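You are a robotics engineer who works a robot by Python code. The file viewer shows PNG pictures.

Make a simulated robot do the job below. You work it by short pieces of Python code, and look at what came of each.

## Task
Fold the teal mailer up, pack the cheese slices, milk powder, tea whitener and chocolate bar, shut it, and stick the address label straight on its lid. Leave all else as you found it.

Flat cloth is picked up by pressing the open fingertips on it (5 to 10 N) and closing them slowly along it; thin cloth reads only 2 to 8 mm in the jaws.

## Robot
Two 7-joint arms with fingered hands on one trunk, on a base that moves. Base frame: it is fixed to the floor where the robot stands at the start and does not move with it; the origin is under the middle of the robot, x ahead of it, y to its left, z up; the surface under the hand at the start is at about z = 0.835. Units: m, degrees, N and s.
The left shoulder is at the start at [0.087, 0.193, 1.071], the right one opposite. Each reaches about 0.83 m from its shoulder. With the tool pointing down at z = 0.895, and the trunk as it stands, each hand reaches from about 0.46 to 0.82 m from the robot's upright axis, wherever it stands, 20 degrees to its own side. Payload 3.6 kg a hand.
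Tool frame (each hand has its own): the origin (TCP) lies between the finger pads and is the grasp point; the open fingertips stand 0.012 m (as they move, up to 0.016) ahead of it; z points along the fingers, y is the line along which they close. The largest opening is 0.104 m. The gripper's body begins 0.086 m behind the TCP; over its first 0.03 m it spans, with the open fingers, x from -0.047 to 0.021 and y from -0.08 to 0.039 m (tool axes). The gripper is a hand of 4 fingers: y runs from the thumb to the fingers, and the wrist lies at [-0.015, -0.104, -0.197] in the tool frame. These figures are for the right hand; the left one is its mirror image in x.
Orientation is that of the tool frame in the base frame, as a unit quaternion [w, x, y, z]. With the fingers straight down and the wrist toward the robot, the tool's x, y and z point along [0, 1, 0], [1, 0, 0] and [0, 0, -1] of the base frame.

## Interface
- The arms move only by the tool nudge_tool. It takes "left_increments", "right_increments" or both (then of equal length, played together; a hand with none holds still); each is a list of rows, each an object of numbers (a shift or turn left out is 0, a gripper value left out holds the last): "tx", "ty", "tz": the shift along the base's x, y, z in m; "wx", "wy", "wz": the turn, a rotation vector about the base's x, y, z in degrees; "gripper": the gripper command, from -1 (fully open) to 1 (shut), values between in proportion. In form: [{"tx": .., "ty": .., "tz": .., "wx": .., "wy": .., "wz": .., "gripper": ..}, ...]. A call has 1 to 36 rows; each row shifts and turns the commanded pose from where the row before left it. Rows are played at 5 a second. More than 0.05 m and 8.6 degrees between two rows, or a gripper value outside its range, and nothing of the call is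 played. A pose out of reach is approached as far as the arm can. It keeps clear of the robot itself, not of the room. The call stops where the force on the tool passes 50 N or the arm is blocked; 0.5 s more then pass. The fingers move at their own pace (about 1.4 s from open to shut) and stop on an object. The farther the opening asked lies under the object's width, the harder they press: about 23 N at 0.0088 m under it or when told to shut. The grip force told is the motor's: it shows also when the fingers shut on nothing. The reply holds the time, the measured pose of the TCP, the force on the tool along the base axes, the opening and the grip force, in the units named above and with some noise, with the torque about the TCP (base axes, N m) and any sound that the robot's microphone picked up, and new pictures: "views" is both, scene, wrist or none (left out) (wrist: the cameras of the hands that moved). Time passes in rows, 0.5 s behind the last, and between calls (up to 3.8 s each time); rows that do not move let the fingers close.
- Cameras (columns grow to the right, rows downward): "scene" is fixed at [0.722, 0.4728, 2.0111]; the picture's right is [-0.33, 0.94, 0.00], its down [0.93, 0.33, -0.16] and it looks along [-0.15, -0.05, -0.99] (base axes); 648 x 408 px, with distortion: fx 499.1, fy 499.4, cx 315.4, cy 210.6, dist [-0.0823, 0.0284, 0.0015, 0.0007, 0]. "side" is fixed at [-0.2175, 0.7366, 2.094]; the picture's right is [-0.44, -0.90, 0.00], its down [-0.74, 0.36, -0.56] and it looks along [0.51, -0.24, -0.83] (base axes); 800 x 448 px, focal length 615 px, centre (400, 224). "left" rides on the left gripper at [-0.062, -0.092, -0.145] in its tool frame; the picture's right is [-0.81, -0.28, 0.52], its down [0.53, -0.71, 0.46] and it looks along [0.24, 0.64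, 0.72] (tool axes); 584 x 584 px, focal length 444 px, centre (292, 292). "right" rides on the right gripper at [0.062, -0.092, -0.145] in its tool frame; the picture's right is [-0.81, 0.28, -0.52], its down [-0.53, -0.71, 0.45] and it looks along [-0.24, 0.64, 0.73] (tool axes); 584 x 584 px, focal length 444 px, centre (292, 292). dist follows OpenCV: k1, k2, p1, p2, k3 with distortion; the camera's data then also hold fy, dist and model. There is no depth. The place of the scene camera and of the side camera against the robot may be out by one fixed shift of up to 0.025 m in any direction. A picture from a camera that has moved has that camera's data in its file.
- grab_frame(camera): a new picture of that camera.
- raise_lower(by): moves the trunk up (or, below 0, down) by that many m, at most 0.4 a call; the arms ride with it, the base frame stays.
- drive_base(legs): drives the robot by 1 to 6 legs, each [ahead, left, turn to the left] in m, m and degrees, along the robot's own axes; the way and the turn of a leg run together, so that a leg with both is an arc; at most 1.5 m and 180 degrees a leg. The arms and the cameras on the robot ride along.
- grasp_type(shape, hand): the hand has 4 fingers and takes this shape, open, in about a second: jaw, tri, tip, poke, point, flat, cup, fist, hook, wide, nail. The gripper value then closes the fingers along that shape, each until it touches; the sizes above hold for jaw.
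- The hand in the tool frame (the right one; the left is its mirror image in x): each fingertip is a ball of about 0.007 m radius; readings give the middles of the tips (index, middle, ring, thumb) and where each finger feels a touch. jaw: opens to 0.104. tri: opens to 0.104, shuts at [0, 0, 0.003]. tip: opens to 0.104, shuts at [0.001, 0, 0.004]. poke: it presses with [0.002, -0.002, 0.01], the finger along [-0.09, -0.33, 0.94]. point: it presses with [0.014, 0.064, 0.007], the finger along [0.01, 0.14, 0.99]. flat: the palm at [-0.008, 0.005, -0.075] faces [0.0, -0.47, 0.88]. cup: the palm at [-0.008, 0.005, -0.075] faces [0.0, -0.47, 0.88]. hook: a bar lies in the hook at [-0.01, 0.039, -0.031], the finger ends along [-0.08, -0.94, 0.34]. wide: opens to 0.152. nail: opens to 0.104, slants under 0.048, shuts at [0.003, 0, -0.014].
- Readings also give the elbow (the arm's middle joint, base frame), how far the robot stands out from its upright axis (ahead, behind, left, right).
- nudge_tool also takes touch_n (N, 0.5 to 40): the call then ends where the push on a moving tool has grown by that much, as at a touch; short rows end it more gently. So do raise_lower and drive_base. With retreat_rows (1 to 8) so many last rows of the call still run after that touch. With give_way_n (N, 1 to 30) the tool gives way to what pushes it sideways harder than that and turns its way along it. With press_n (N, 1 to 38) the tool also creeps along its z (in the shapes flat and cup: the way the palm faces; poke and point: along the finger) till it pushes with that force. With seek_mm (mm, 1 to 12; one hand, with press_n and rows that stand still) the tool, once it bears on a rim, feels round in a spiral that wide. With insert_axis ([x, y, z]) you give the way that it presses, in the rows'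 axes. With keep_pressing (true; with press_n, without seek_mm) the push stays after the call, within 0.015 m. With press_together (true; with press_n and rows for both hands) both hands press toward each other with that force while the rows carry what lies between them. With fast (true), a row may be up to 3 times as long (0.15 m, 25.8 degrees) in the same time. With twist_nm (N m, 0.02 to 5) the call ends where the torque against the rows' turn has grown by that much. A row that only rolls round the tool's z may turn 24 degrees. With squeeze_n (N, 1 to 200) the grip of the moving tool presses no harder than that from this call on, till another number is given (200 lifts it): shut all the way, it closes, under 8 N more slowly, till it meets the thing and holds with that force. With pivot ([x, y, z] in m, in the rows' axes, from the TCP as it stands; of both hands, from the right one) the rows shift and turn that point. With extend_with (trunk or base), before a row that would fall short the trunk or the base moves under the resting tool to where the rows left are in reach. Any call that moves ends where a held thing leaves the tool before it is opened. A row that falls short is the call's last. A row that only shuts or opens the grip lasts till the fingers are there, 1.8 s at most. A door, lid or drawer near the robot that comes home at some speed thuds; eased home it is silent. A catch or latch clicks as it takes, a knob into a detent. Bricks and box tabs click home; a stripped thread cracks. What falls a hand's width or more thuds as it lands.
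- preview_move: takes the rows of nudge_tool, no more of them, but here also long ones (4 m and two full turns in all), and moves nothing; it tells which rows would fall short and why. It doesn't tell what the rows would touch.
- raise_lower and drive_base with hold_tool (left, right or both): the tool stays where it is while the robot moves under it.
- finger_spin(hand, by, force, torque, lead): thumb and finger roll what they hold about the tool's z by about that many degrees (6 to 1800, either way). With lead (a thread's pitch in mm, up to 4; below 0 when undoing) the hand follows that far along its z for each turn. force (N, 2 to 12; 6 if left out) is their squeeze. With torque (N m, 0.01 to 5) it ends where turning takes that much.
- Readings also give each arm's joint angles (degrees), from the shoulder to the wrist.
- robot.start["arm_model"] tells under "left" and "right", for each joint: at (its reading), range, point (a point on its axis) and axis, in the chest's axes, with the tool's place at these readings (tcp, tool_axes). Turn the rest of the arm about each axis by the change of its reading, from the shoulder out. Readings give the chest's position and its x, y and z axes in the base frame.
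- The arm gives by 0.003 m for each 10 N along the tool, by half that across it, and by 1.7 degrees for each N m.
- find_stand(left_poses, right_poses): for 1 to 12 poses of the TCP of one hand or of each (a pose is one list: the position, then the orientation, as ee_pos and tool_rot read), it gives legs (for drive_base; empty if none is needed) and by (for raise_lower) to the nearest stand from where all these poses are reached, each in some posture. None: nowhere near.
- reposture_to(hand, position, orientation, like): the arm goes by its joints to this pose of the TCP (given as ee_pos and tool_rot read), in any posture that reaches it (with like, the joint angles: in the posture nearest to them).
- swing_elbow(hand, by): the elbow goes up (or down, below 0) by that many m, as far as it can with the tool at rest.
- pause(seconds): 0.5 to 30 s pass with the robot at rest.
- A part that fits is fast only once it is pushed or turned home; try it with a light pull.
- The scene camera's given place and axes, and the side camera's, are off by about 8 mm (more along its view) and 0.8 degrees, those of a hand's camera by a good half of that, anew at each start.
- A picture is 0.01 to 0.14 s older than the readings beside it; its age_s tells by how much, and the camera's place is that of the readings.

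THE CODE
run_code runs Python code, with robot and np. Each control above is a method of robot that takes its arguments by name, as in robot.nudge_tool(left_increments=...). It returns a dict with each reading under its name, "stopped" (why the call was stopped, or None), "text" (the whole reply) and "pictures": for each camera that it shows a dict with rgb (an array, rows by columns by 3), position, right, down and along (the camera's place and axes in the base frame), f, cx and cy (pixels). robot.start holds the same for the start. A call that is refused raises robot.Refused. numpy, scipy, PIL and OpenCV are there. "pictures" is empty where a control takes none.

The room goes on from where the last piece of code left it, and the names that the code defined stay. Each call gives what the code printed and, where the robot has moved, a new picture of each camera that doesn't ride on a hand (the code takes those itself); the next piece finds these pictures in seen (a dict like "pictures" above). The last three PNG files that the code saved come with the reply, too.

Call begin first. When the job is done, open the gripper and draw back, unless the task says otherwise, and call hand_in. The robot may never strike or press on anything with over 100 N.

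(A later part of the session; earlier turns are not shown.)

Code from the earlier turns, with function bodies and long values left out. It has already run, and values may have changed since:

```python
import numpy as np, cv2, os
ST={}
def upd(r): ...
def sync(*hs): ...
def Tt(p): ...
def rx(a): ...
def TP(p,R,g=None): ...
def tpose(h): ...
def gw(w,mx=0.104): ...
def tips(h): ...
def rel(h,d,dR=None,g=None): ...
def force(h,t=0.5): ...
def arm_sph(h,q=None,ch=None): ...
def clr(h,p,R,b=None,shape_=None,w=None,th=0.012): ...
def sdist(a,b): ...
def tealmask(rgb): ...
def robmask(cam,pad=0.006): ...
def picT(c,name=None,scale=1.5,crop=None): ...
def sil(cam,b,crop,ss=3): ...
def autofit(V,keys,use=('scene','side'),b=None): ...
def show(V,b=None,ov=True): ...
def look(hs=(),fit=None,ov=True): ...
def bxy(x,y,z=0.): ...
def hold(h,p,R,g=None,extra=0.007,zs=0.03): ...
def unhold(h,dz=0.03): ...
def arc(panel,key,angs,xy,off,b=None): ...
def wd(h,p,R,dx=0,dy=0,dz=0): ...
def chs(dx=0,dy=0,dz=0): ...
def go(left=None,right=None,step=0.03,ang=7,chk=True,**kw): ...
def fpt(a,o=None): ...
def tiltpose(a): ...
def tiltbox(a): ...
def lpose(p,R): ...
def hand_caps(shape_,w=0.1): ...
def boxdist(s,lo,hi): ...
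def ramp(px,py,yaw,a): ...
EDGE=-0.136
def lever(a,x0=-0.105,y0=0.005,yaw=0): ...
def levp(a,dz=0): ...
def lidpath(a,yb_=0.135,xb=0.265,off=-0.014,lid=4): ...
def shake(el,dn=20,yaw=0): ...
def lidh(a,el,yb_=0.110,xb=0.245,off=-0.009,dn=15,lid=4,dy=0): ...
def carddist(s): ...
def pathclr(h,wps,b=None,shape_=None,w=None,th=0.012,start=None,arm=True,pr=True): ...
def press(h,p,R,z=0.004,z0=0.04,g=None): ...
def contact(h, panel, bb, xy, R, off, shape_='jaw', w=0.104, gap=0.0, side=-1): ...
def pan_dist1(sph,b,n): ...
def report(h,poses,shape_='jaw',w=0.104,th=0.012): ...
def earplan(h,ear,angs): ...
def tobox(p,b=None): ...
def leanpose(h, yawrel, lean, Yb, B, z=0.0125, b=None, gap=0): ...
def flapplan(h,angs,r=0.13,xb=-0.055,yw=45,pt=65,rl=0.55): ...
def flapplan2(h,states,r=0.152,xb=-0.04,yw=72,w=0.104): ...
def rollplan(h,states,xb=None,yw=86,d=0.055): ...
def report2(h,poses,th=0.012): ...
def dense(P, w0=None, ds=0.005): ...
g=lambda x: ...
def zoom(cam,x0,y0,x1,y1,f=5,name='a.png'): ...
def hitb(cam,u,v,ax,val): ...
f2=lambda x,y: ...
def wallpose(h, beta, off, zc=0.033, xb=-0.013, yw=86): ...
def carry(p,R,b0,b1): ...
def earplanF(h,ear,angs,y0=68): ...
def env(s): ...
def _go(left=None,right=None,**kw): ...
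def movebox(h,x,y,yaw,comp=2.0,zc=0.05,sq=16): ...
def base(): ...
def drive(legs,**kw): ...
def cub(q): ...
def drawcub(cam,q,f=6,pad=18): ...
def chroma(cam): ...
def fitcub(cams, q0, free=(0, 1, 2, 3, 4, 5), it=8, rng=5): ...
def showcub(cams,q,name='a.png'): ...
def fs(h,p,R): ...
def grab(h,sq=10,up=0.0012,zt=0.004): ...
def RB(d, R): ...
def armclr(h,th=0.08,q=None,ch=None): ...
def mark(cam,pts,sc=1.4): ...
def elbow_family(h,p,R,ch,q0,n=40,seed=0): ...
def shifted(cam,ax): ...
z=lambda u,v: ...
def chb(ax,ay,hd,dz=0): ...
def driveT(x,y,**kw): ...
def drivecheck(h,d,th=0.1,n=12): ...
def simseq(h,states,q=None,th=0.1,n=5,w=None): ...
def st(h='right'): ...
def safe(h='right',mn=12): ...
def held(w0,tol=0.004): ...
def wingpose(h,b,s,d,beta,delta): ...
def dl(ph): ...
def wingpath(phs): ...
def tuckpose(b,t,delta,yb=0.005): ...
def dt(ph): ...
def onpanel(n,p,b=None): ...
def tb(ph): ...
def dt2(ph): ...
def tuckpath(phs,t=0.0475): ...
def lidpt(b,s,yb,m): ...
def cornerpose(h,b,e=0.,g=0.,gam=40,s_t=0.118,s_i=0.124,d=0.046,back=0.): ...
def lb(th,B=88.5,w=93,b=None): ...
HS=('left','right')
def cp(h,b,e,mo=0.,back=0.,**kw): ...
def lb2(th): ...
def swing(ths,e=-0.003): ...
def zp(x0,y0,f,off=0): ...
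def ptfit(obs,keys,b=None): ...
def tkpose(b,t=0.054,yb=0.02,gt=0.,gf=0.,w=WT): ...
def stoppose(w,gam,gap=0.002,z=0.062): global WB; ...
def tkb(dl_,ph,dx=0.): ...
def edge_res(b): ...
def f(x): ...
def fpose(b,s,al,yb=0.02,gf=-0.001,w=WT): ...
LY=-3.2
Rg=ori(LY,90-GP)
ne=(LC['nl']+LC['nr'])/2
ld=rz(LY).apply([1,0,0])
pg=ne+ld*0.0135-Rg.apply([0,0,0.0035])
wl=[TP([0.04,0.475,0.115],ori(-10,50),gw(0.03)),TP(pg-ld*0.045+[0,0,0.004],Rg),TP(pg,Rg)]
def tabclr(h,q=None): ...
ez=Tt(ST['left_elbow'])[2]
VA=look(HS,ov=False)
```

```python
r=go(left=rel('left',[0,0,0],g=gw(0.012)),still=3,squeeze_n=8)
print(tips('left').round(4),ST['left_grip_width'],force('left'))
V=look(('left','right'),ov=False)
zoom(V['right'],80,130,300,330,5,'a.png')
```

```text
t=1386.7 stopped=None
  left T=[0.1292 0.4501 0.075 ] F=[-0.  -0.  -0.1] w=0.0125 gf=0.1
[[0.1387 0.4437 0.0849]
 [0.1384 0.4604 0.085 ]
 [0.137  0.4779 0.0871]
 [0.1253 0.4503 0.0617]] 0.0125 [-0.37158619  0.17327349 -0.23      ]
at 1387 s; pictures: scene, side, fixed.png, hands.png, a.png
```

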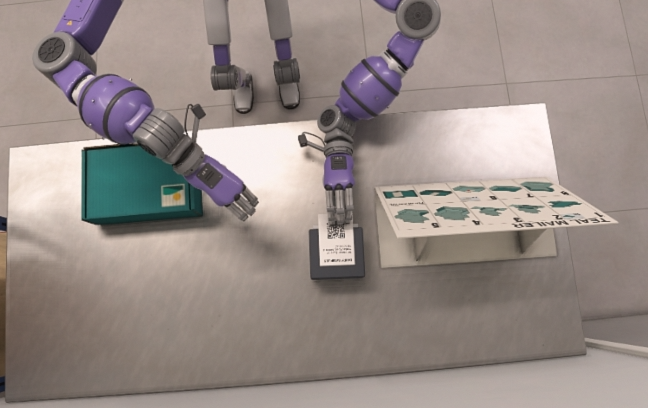

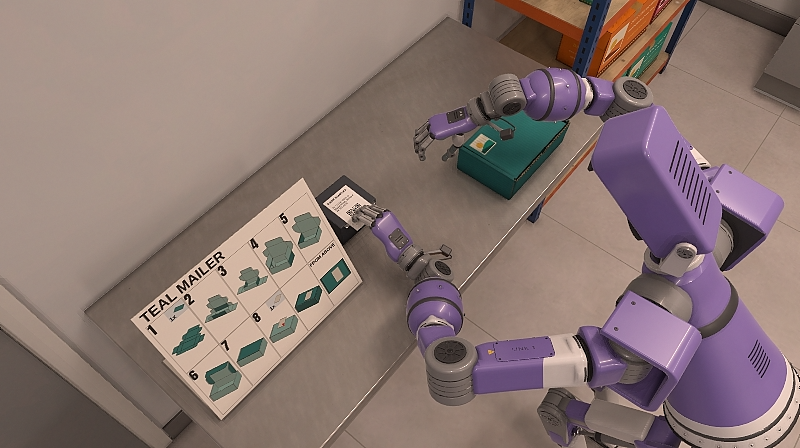

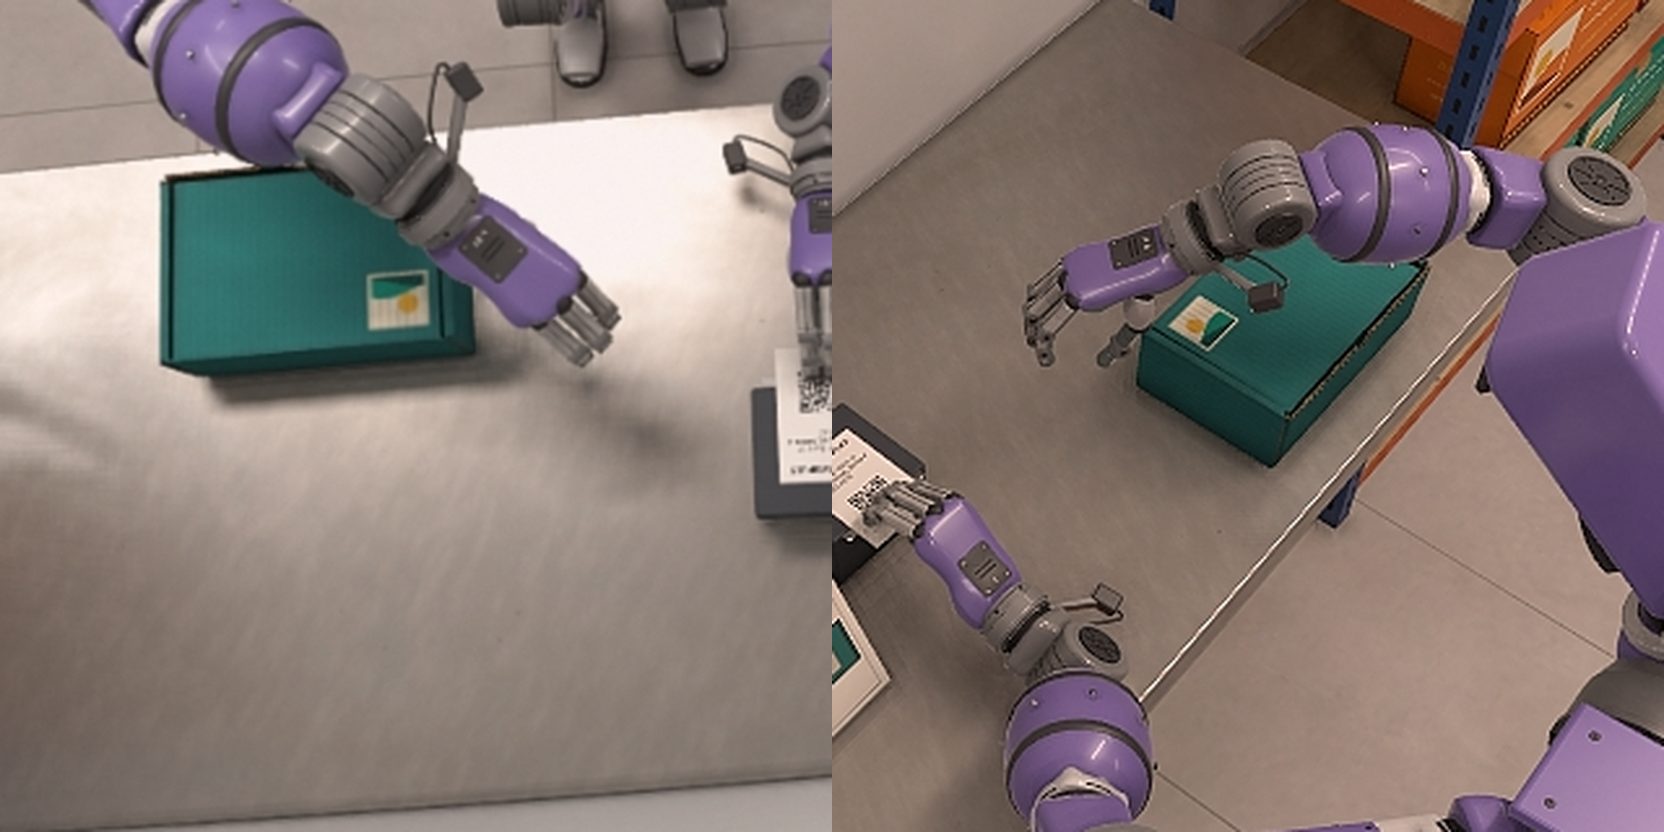

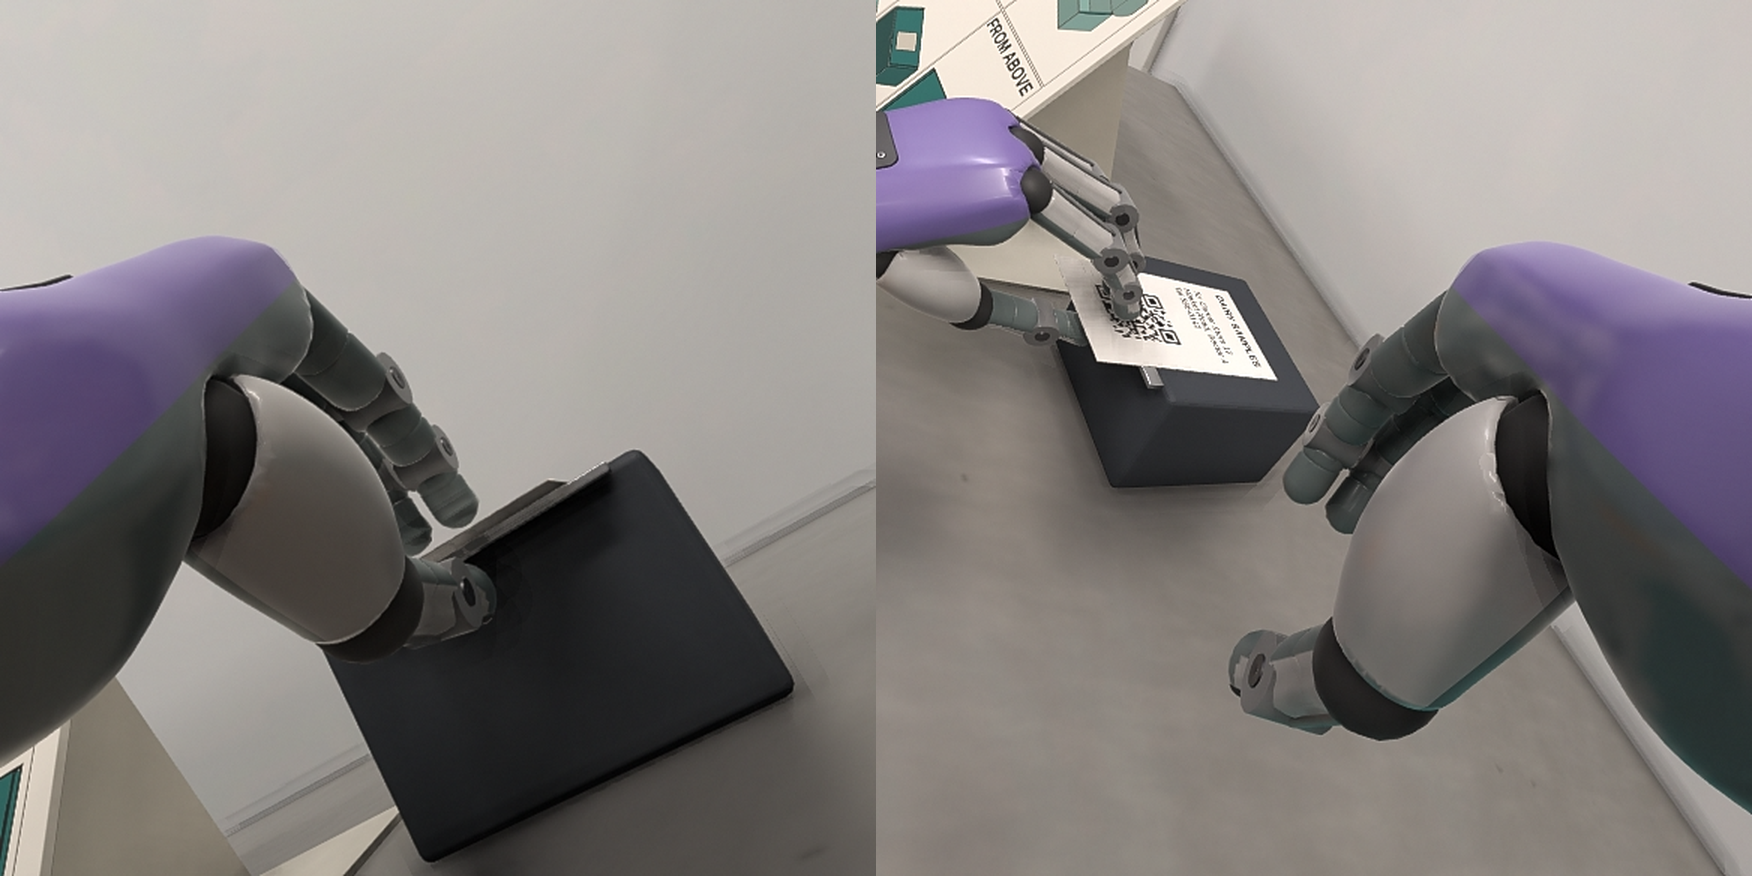

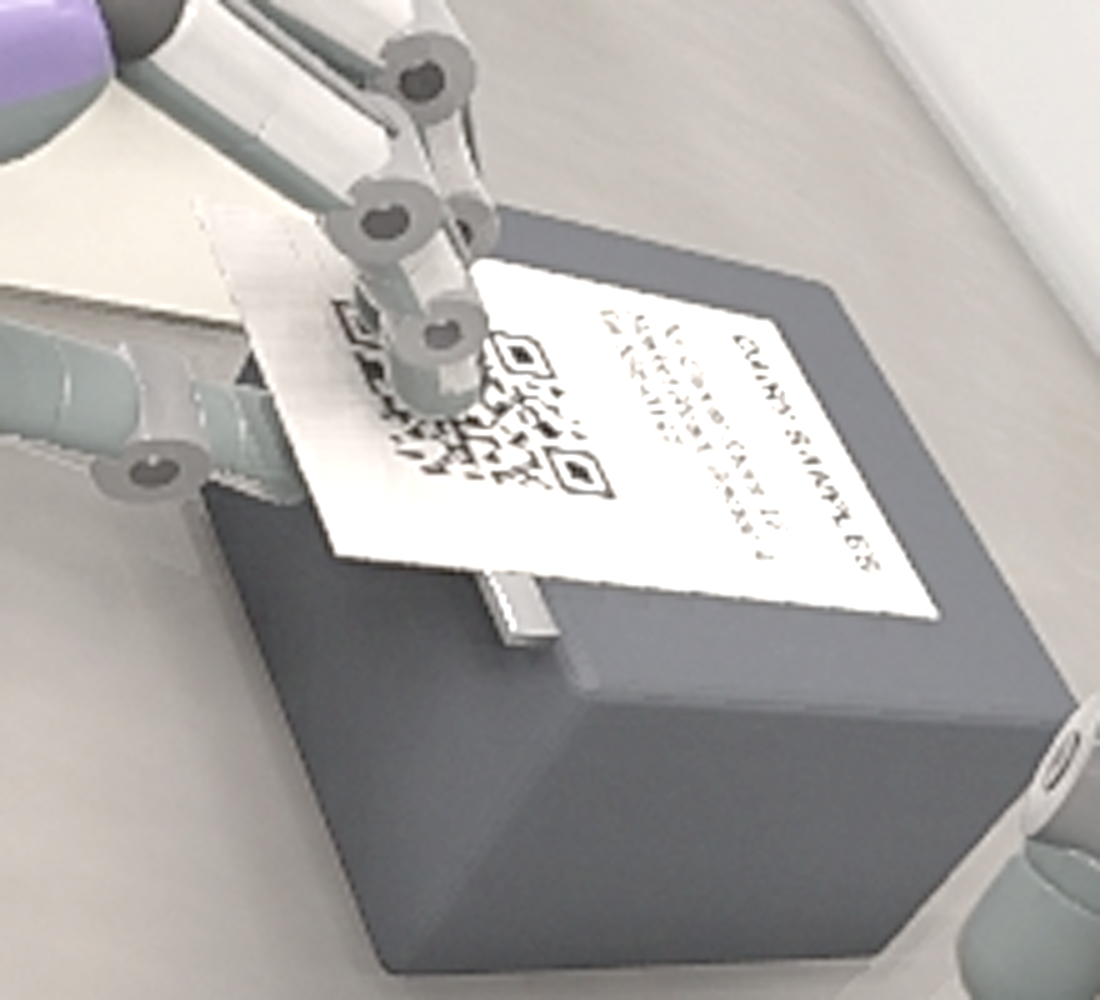

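```python
V0=V
r=go(left=rel('left',[0,0,0.001],g=1),still=5,squeeze_n=10)
print(tips('left').round(4),ST['left_grip_width'],force('left'),r['text'][:900])
V=look(('left','right'),ov=False)
zoom(V['right'],80,130,300,330,5,'a.png')
```

```text
t=1388.5 stopped=None
  left T=[0.1295 0.4517 0.0778] F=[ 0.3 -0.   0.9] w=0.0025 gf=10.1
  # left_touch: [[-0.0058, 0.0015, 0.0048], [0.0114, 0.0011, 0.0056], [0.0279, -0.001, 0.0037], [-0.0001, -0.0042, -0.0065]]
[[0.1353 0.4454 0.0827]
 [0.1351 0.4623 0.083 ]
 [0.1333 0.4793 0.0811]
 [0.1282 0.4512 0.0707]] 0.0025 [ 0.42474323 -0.15392591  1.9       ] time: 1388.5
left_ee_pos: [0.5625, 0.4421, 0.9128]
left_tool_rot: [0.292, 0.476, 0.703, 0.44]
left_wrist_force: [0.4, 0.2, 1.4]
left_mean force: [0.31, 0.12, 0.91]
left_wrist_torque: [0.11, -0.09, -0.01]
left_grip_width: 0.0025
left_finger_force: 10.1
left_shape: jaw
left_fingertips: [[-0.0059, 0.0071, 0.0033], [0.0109, 0.0068, 0.0023], [0.0278, 0.0038, 0.0008], [-0.0006, -0.0069, 0.002]]
left_touch: [[-0.0058, 0.0015, 0.0048], [0.0114, 0.0011, 0.0056], [0.0279, -0.001, 0.0037], [-0.0001, -0.0042, -0.0065]]
left_joint angles: [119.8, 49.1, -113.1, 99.9, -38.5, -61.0, 127.1]
left_elbow: [0.1073, 0.4693, 1.0333]
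right_ee_pos: [0.5977, 0.2472, 0.9933]
right_tool_rot: [0.022, 0.171, 0.977, 0.129]
right_wrist_force: [-0.9, 0.2, -0.7]
right_mean force: [-0.11, -0.1, 0.1]
right_wrist_torque: [0.0, 0.0, 0.02]
right_grip_width: 0.0406
right_finger_force: 0.1
right_shape: jaw
right_fingertips: [[0
at 1389 s; pictures: scene, side, fixed.png, hands.png, a.png
```

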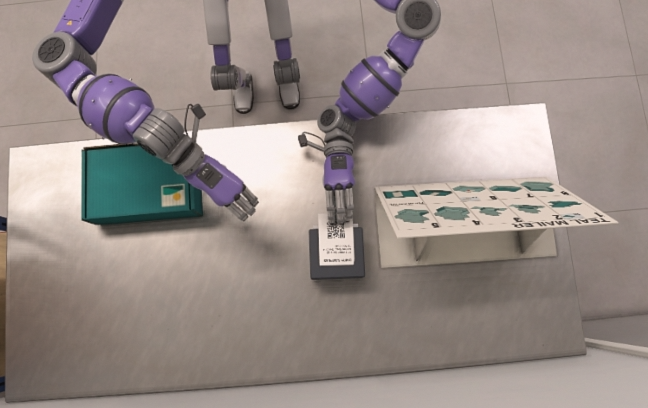

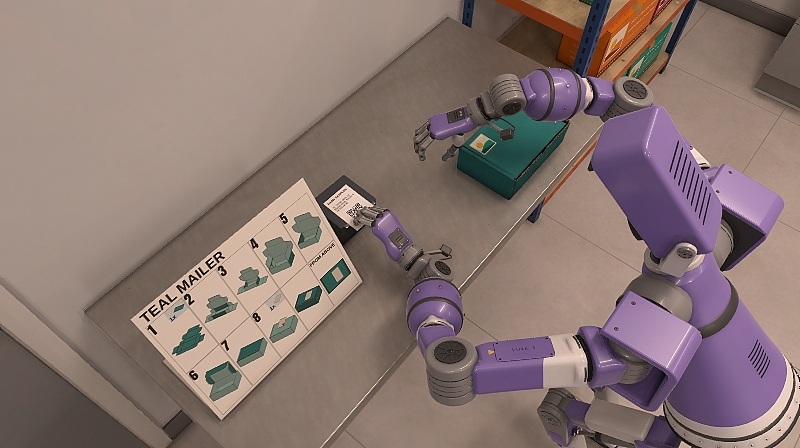

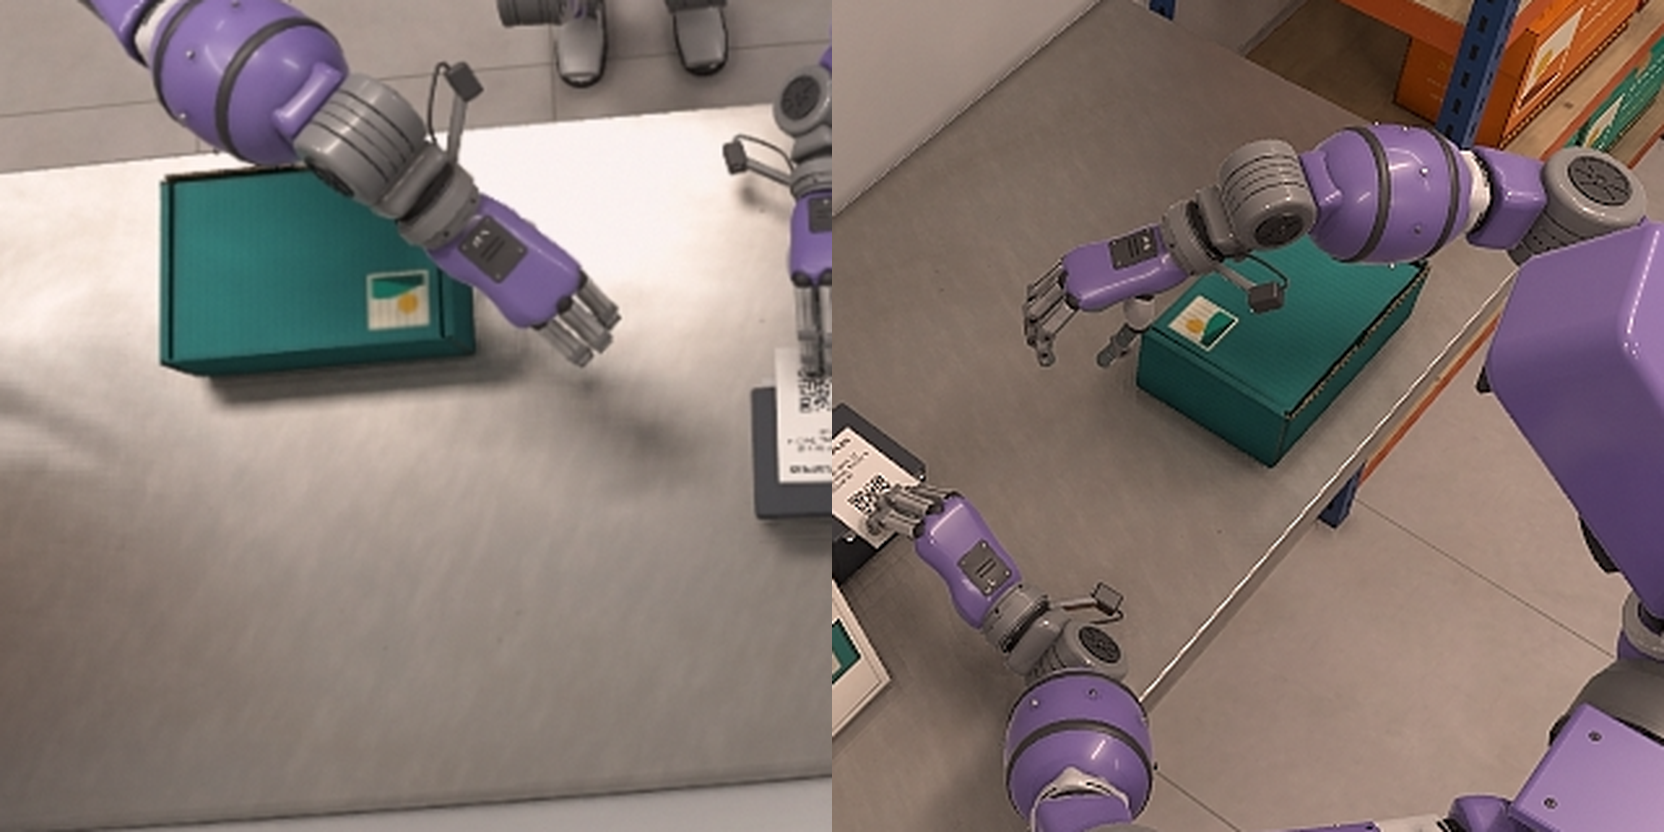

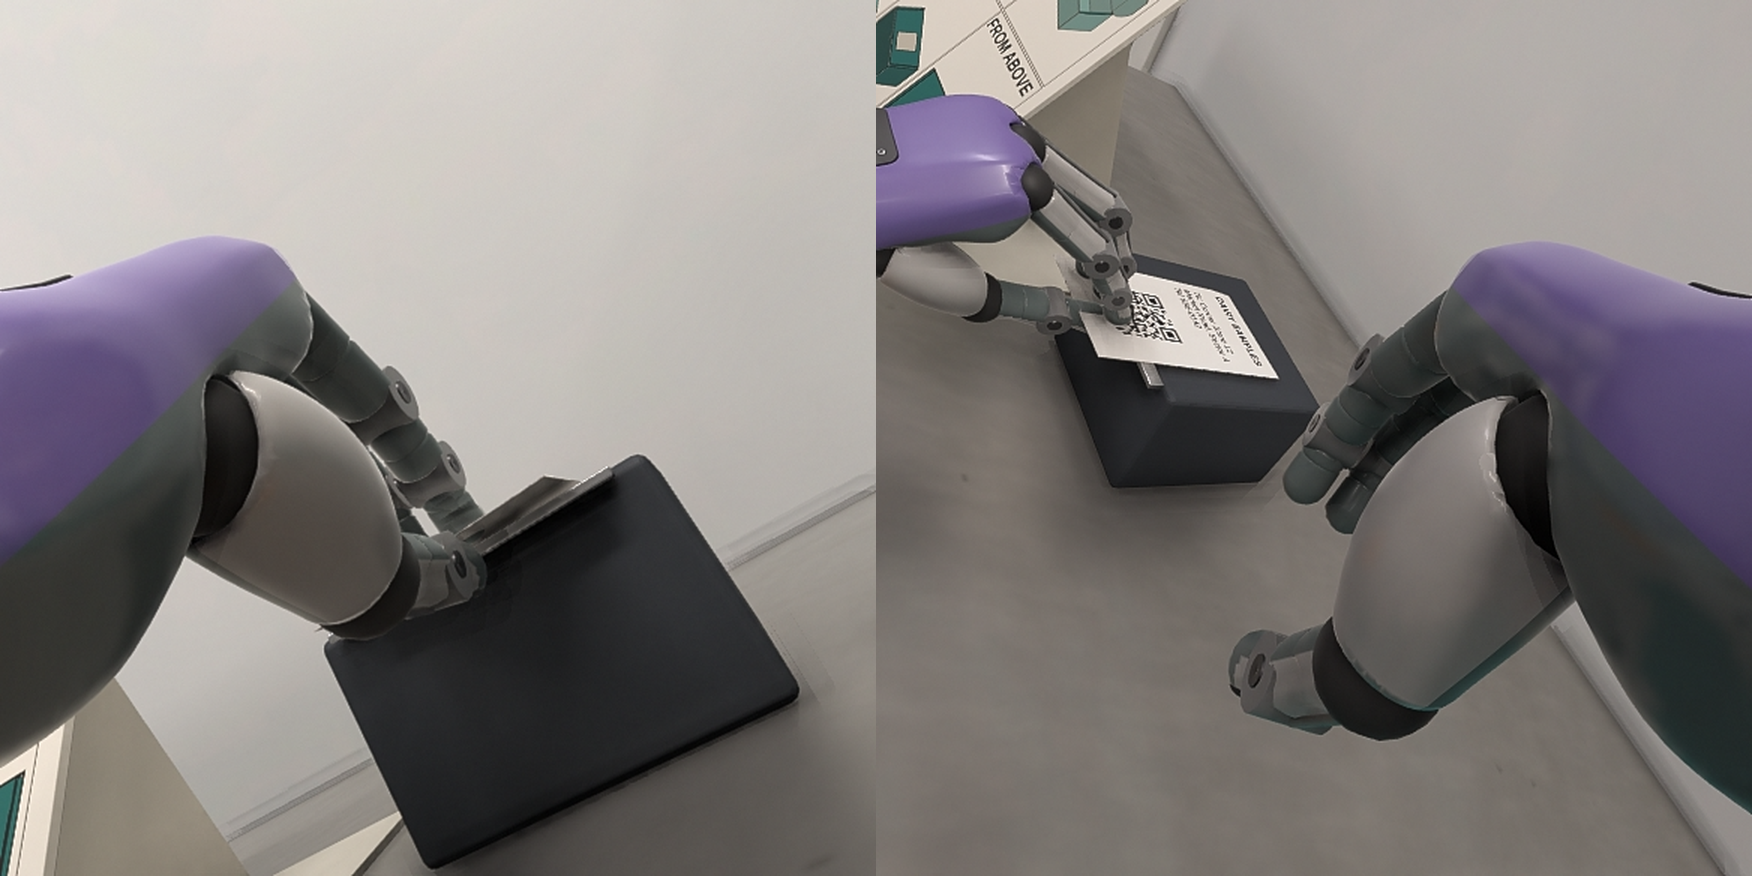

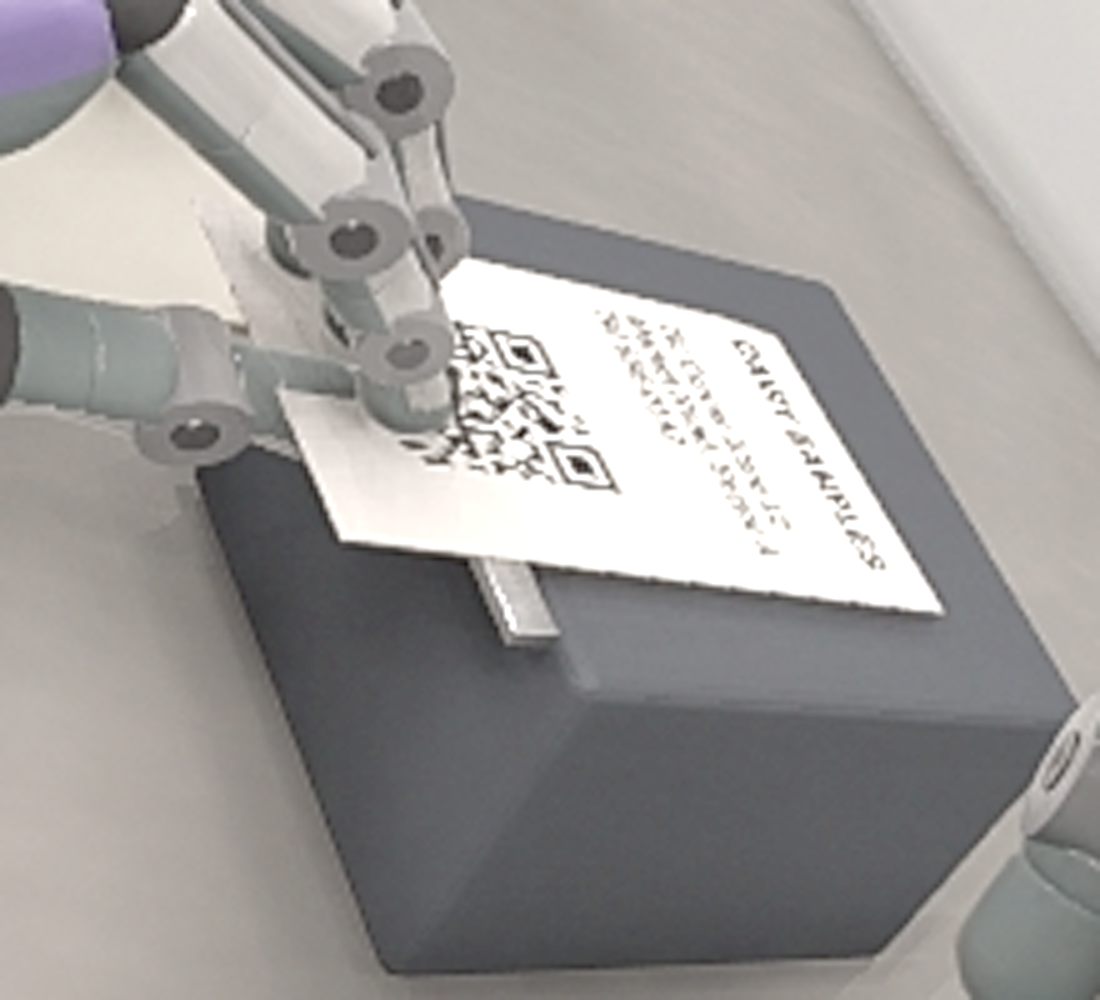

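```python
r=go(left=rel('left',[0,0,0.012]),step=0.003,still=3)
print(tips('left').round(4),ST['left_grip_width'],force('left'),ST['left_wrist_torque'])
V=look(('left','right'),ov=False)
zoom(V['right'],80,130,300,330,5,'a.png')
```

```text
t=1390.5 stopped=None
  left T=[0.1287 0.4509 0.09  ] F=[0.  0.1 0.5] w=0.0006 gf=10.6
  # left_touch: [[-0.0067, 0.0019, 0.0055], [0.0117, 0.0001, 0.0051], [0.0271, -0.0015, 0.0014], [0.0, -0.0019, -0.0023]]
[[0.1335 0.4442 0.0944]
 [0.1346 0.4614 0.0948]
 [0.132  0.4788 0.0926]
 [0.1282 0.4507 0.0832]] 0.0006 [ 0.48029432 -0.05845823  0.4       ] [-0.04, -0.04, -0.02]
at 1391 s; pictures: scene, side, fixed.png, hands.png, a.png
```

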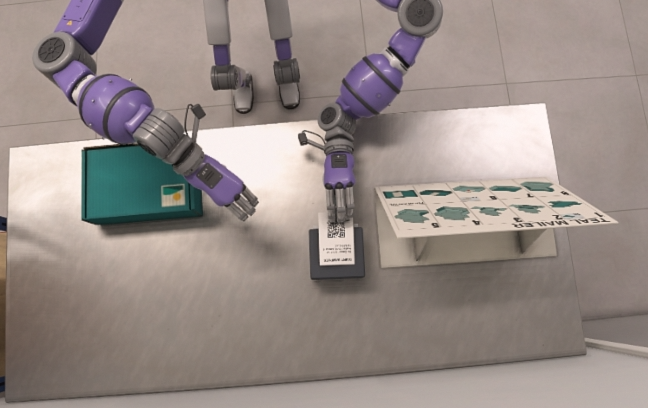

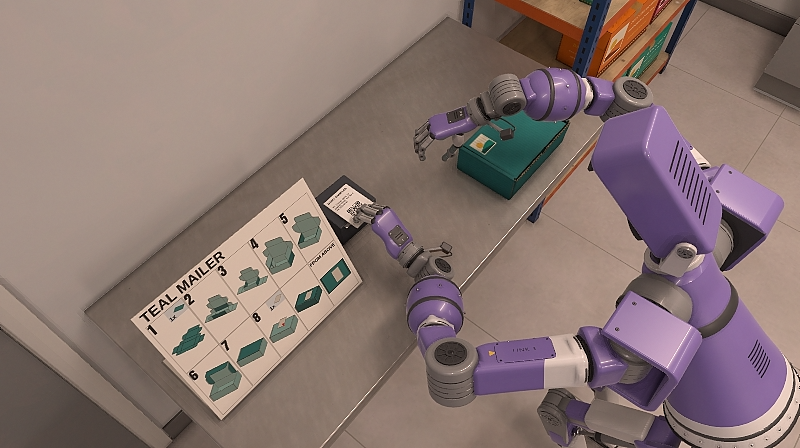

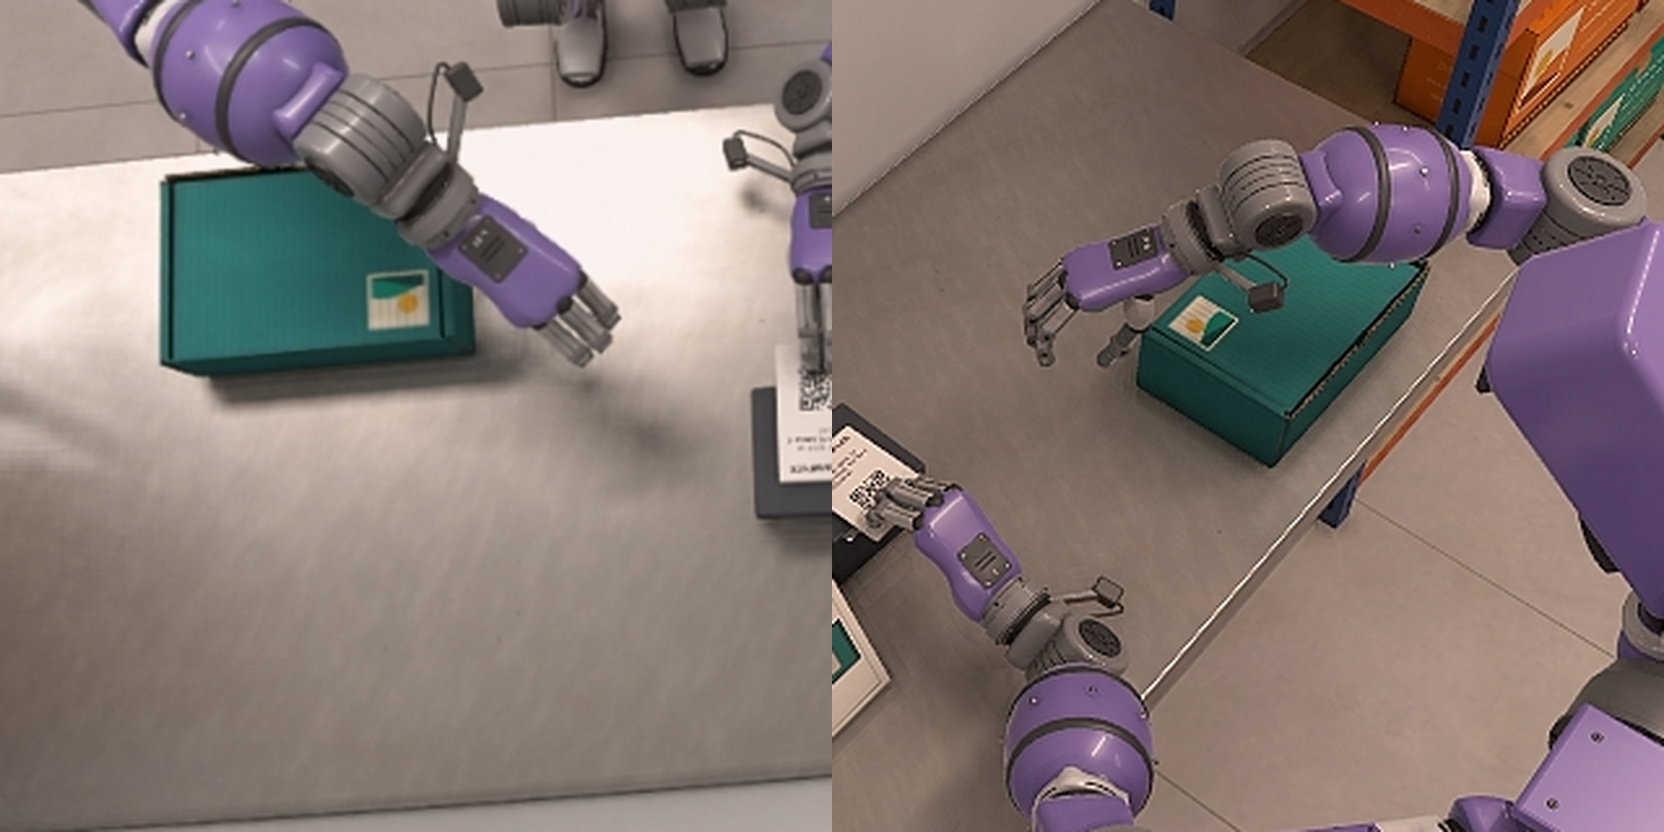

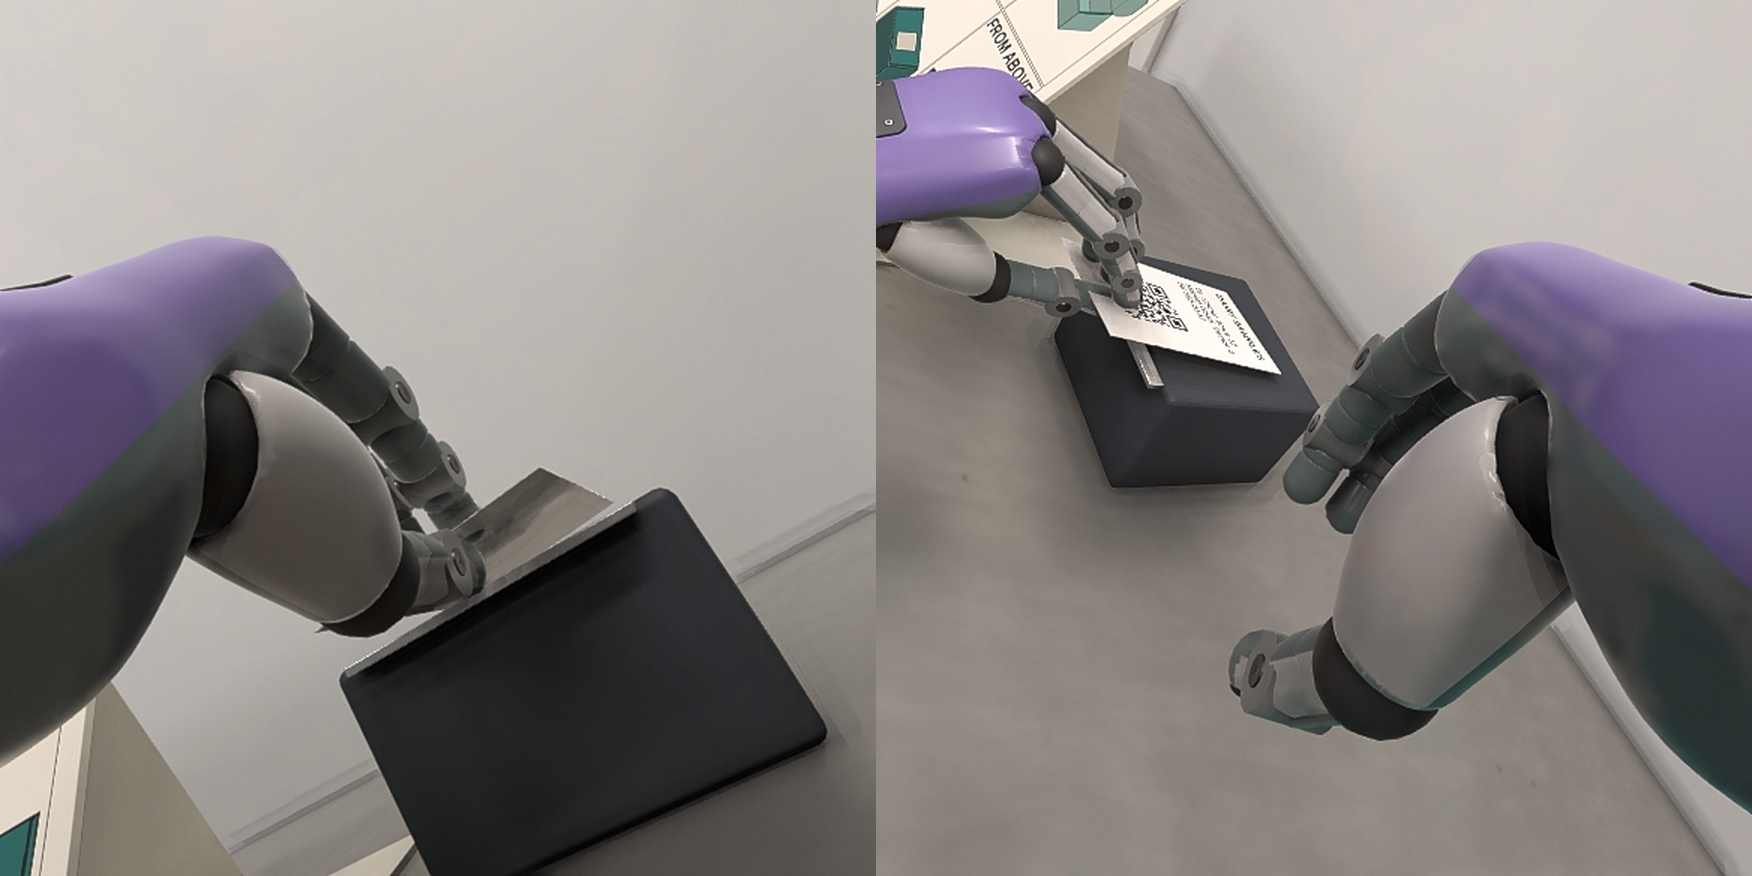

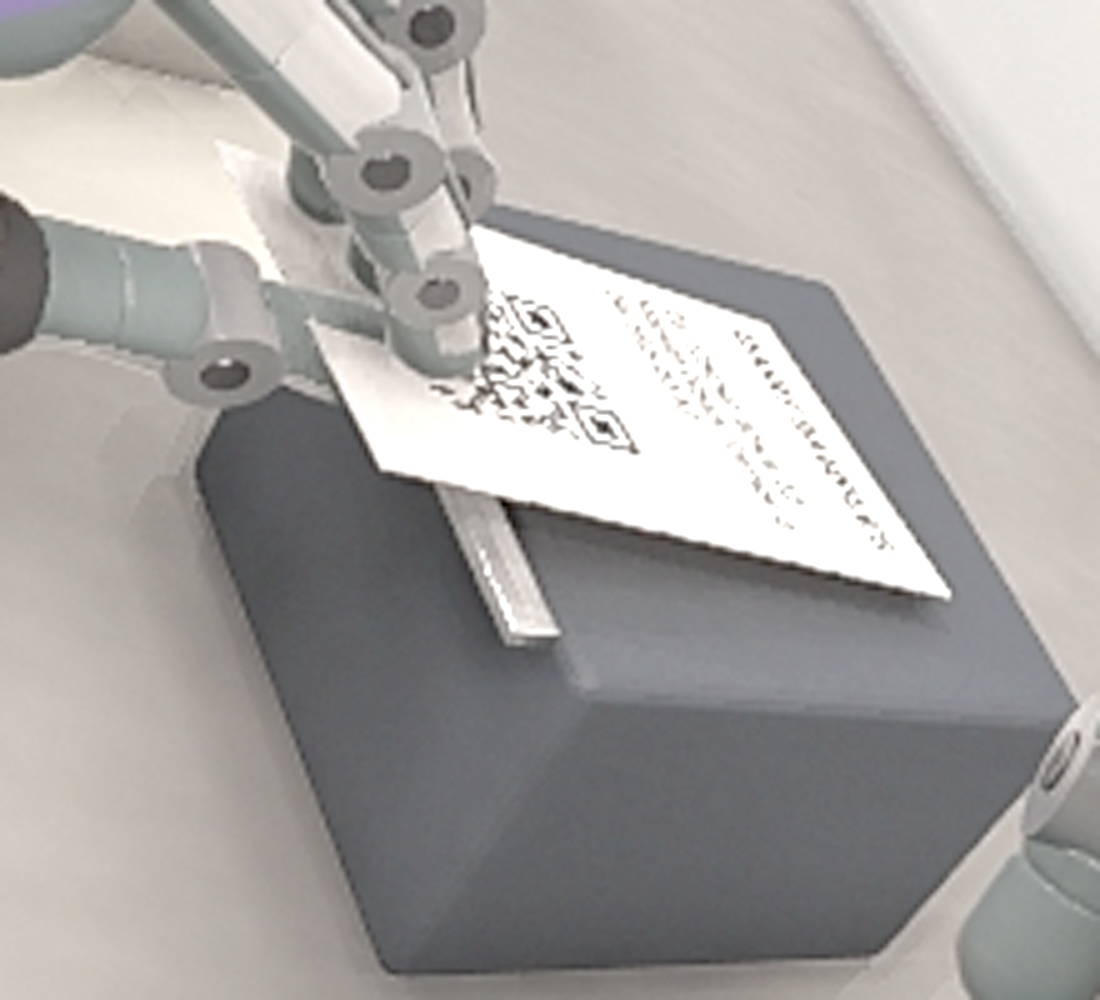

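```python
r=go(left=rel('left',[0,0,0.05]),step=0.004,still=3)
print(tips('left').round(4),ST['left_grip_width'],force('left'),ST['left_wrist_torque'])
V=look(('left','right'),ov=False)
zoom(V['right'],80,80,300,280,5,'a.png')
```

```text
t=1394.3 stopped=None
  left T=[0.1288 0.4505 0.1386] F=[ 0. -0. -0.] w=0.0001 gf=9.5
  # left_touch: [[-0.0065, 0.0007, 0.0033], [0.0098, -0.0017, 0.0035], [0.0273, -0.0033, -0.0011], [-0.0005, -0.0002, 0.0024]]
[[0.1342 0.4441 0.1421]
 [0.1336 0.4606 0.1409]
 [0.13   0.478  0.1411]
 [0.1286 0.4505 0.1336]] 0.0001 [-0.22765195 -0.3462291   0.15      ] [-0.04, 0.0, -0.02]
at 1395 s; pictures: scene, side, fixed.png, hands.png, a.png
```

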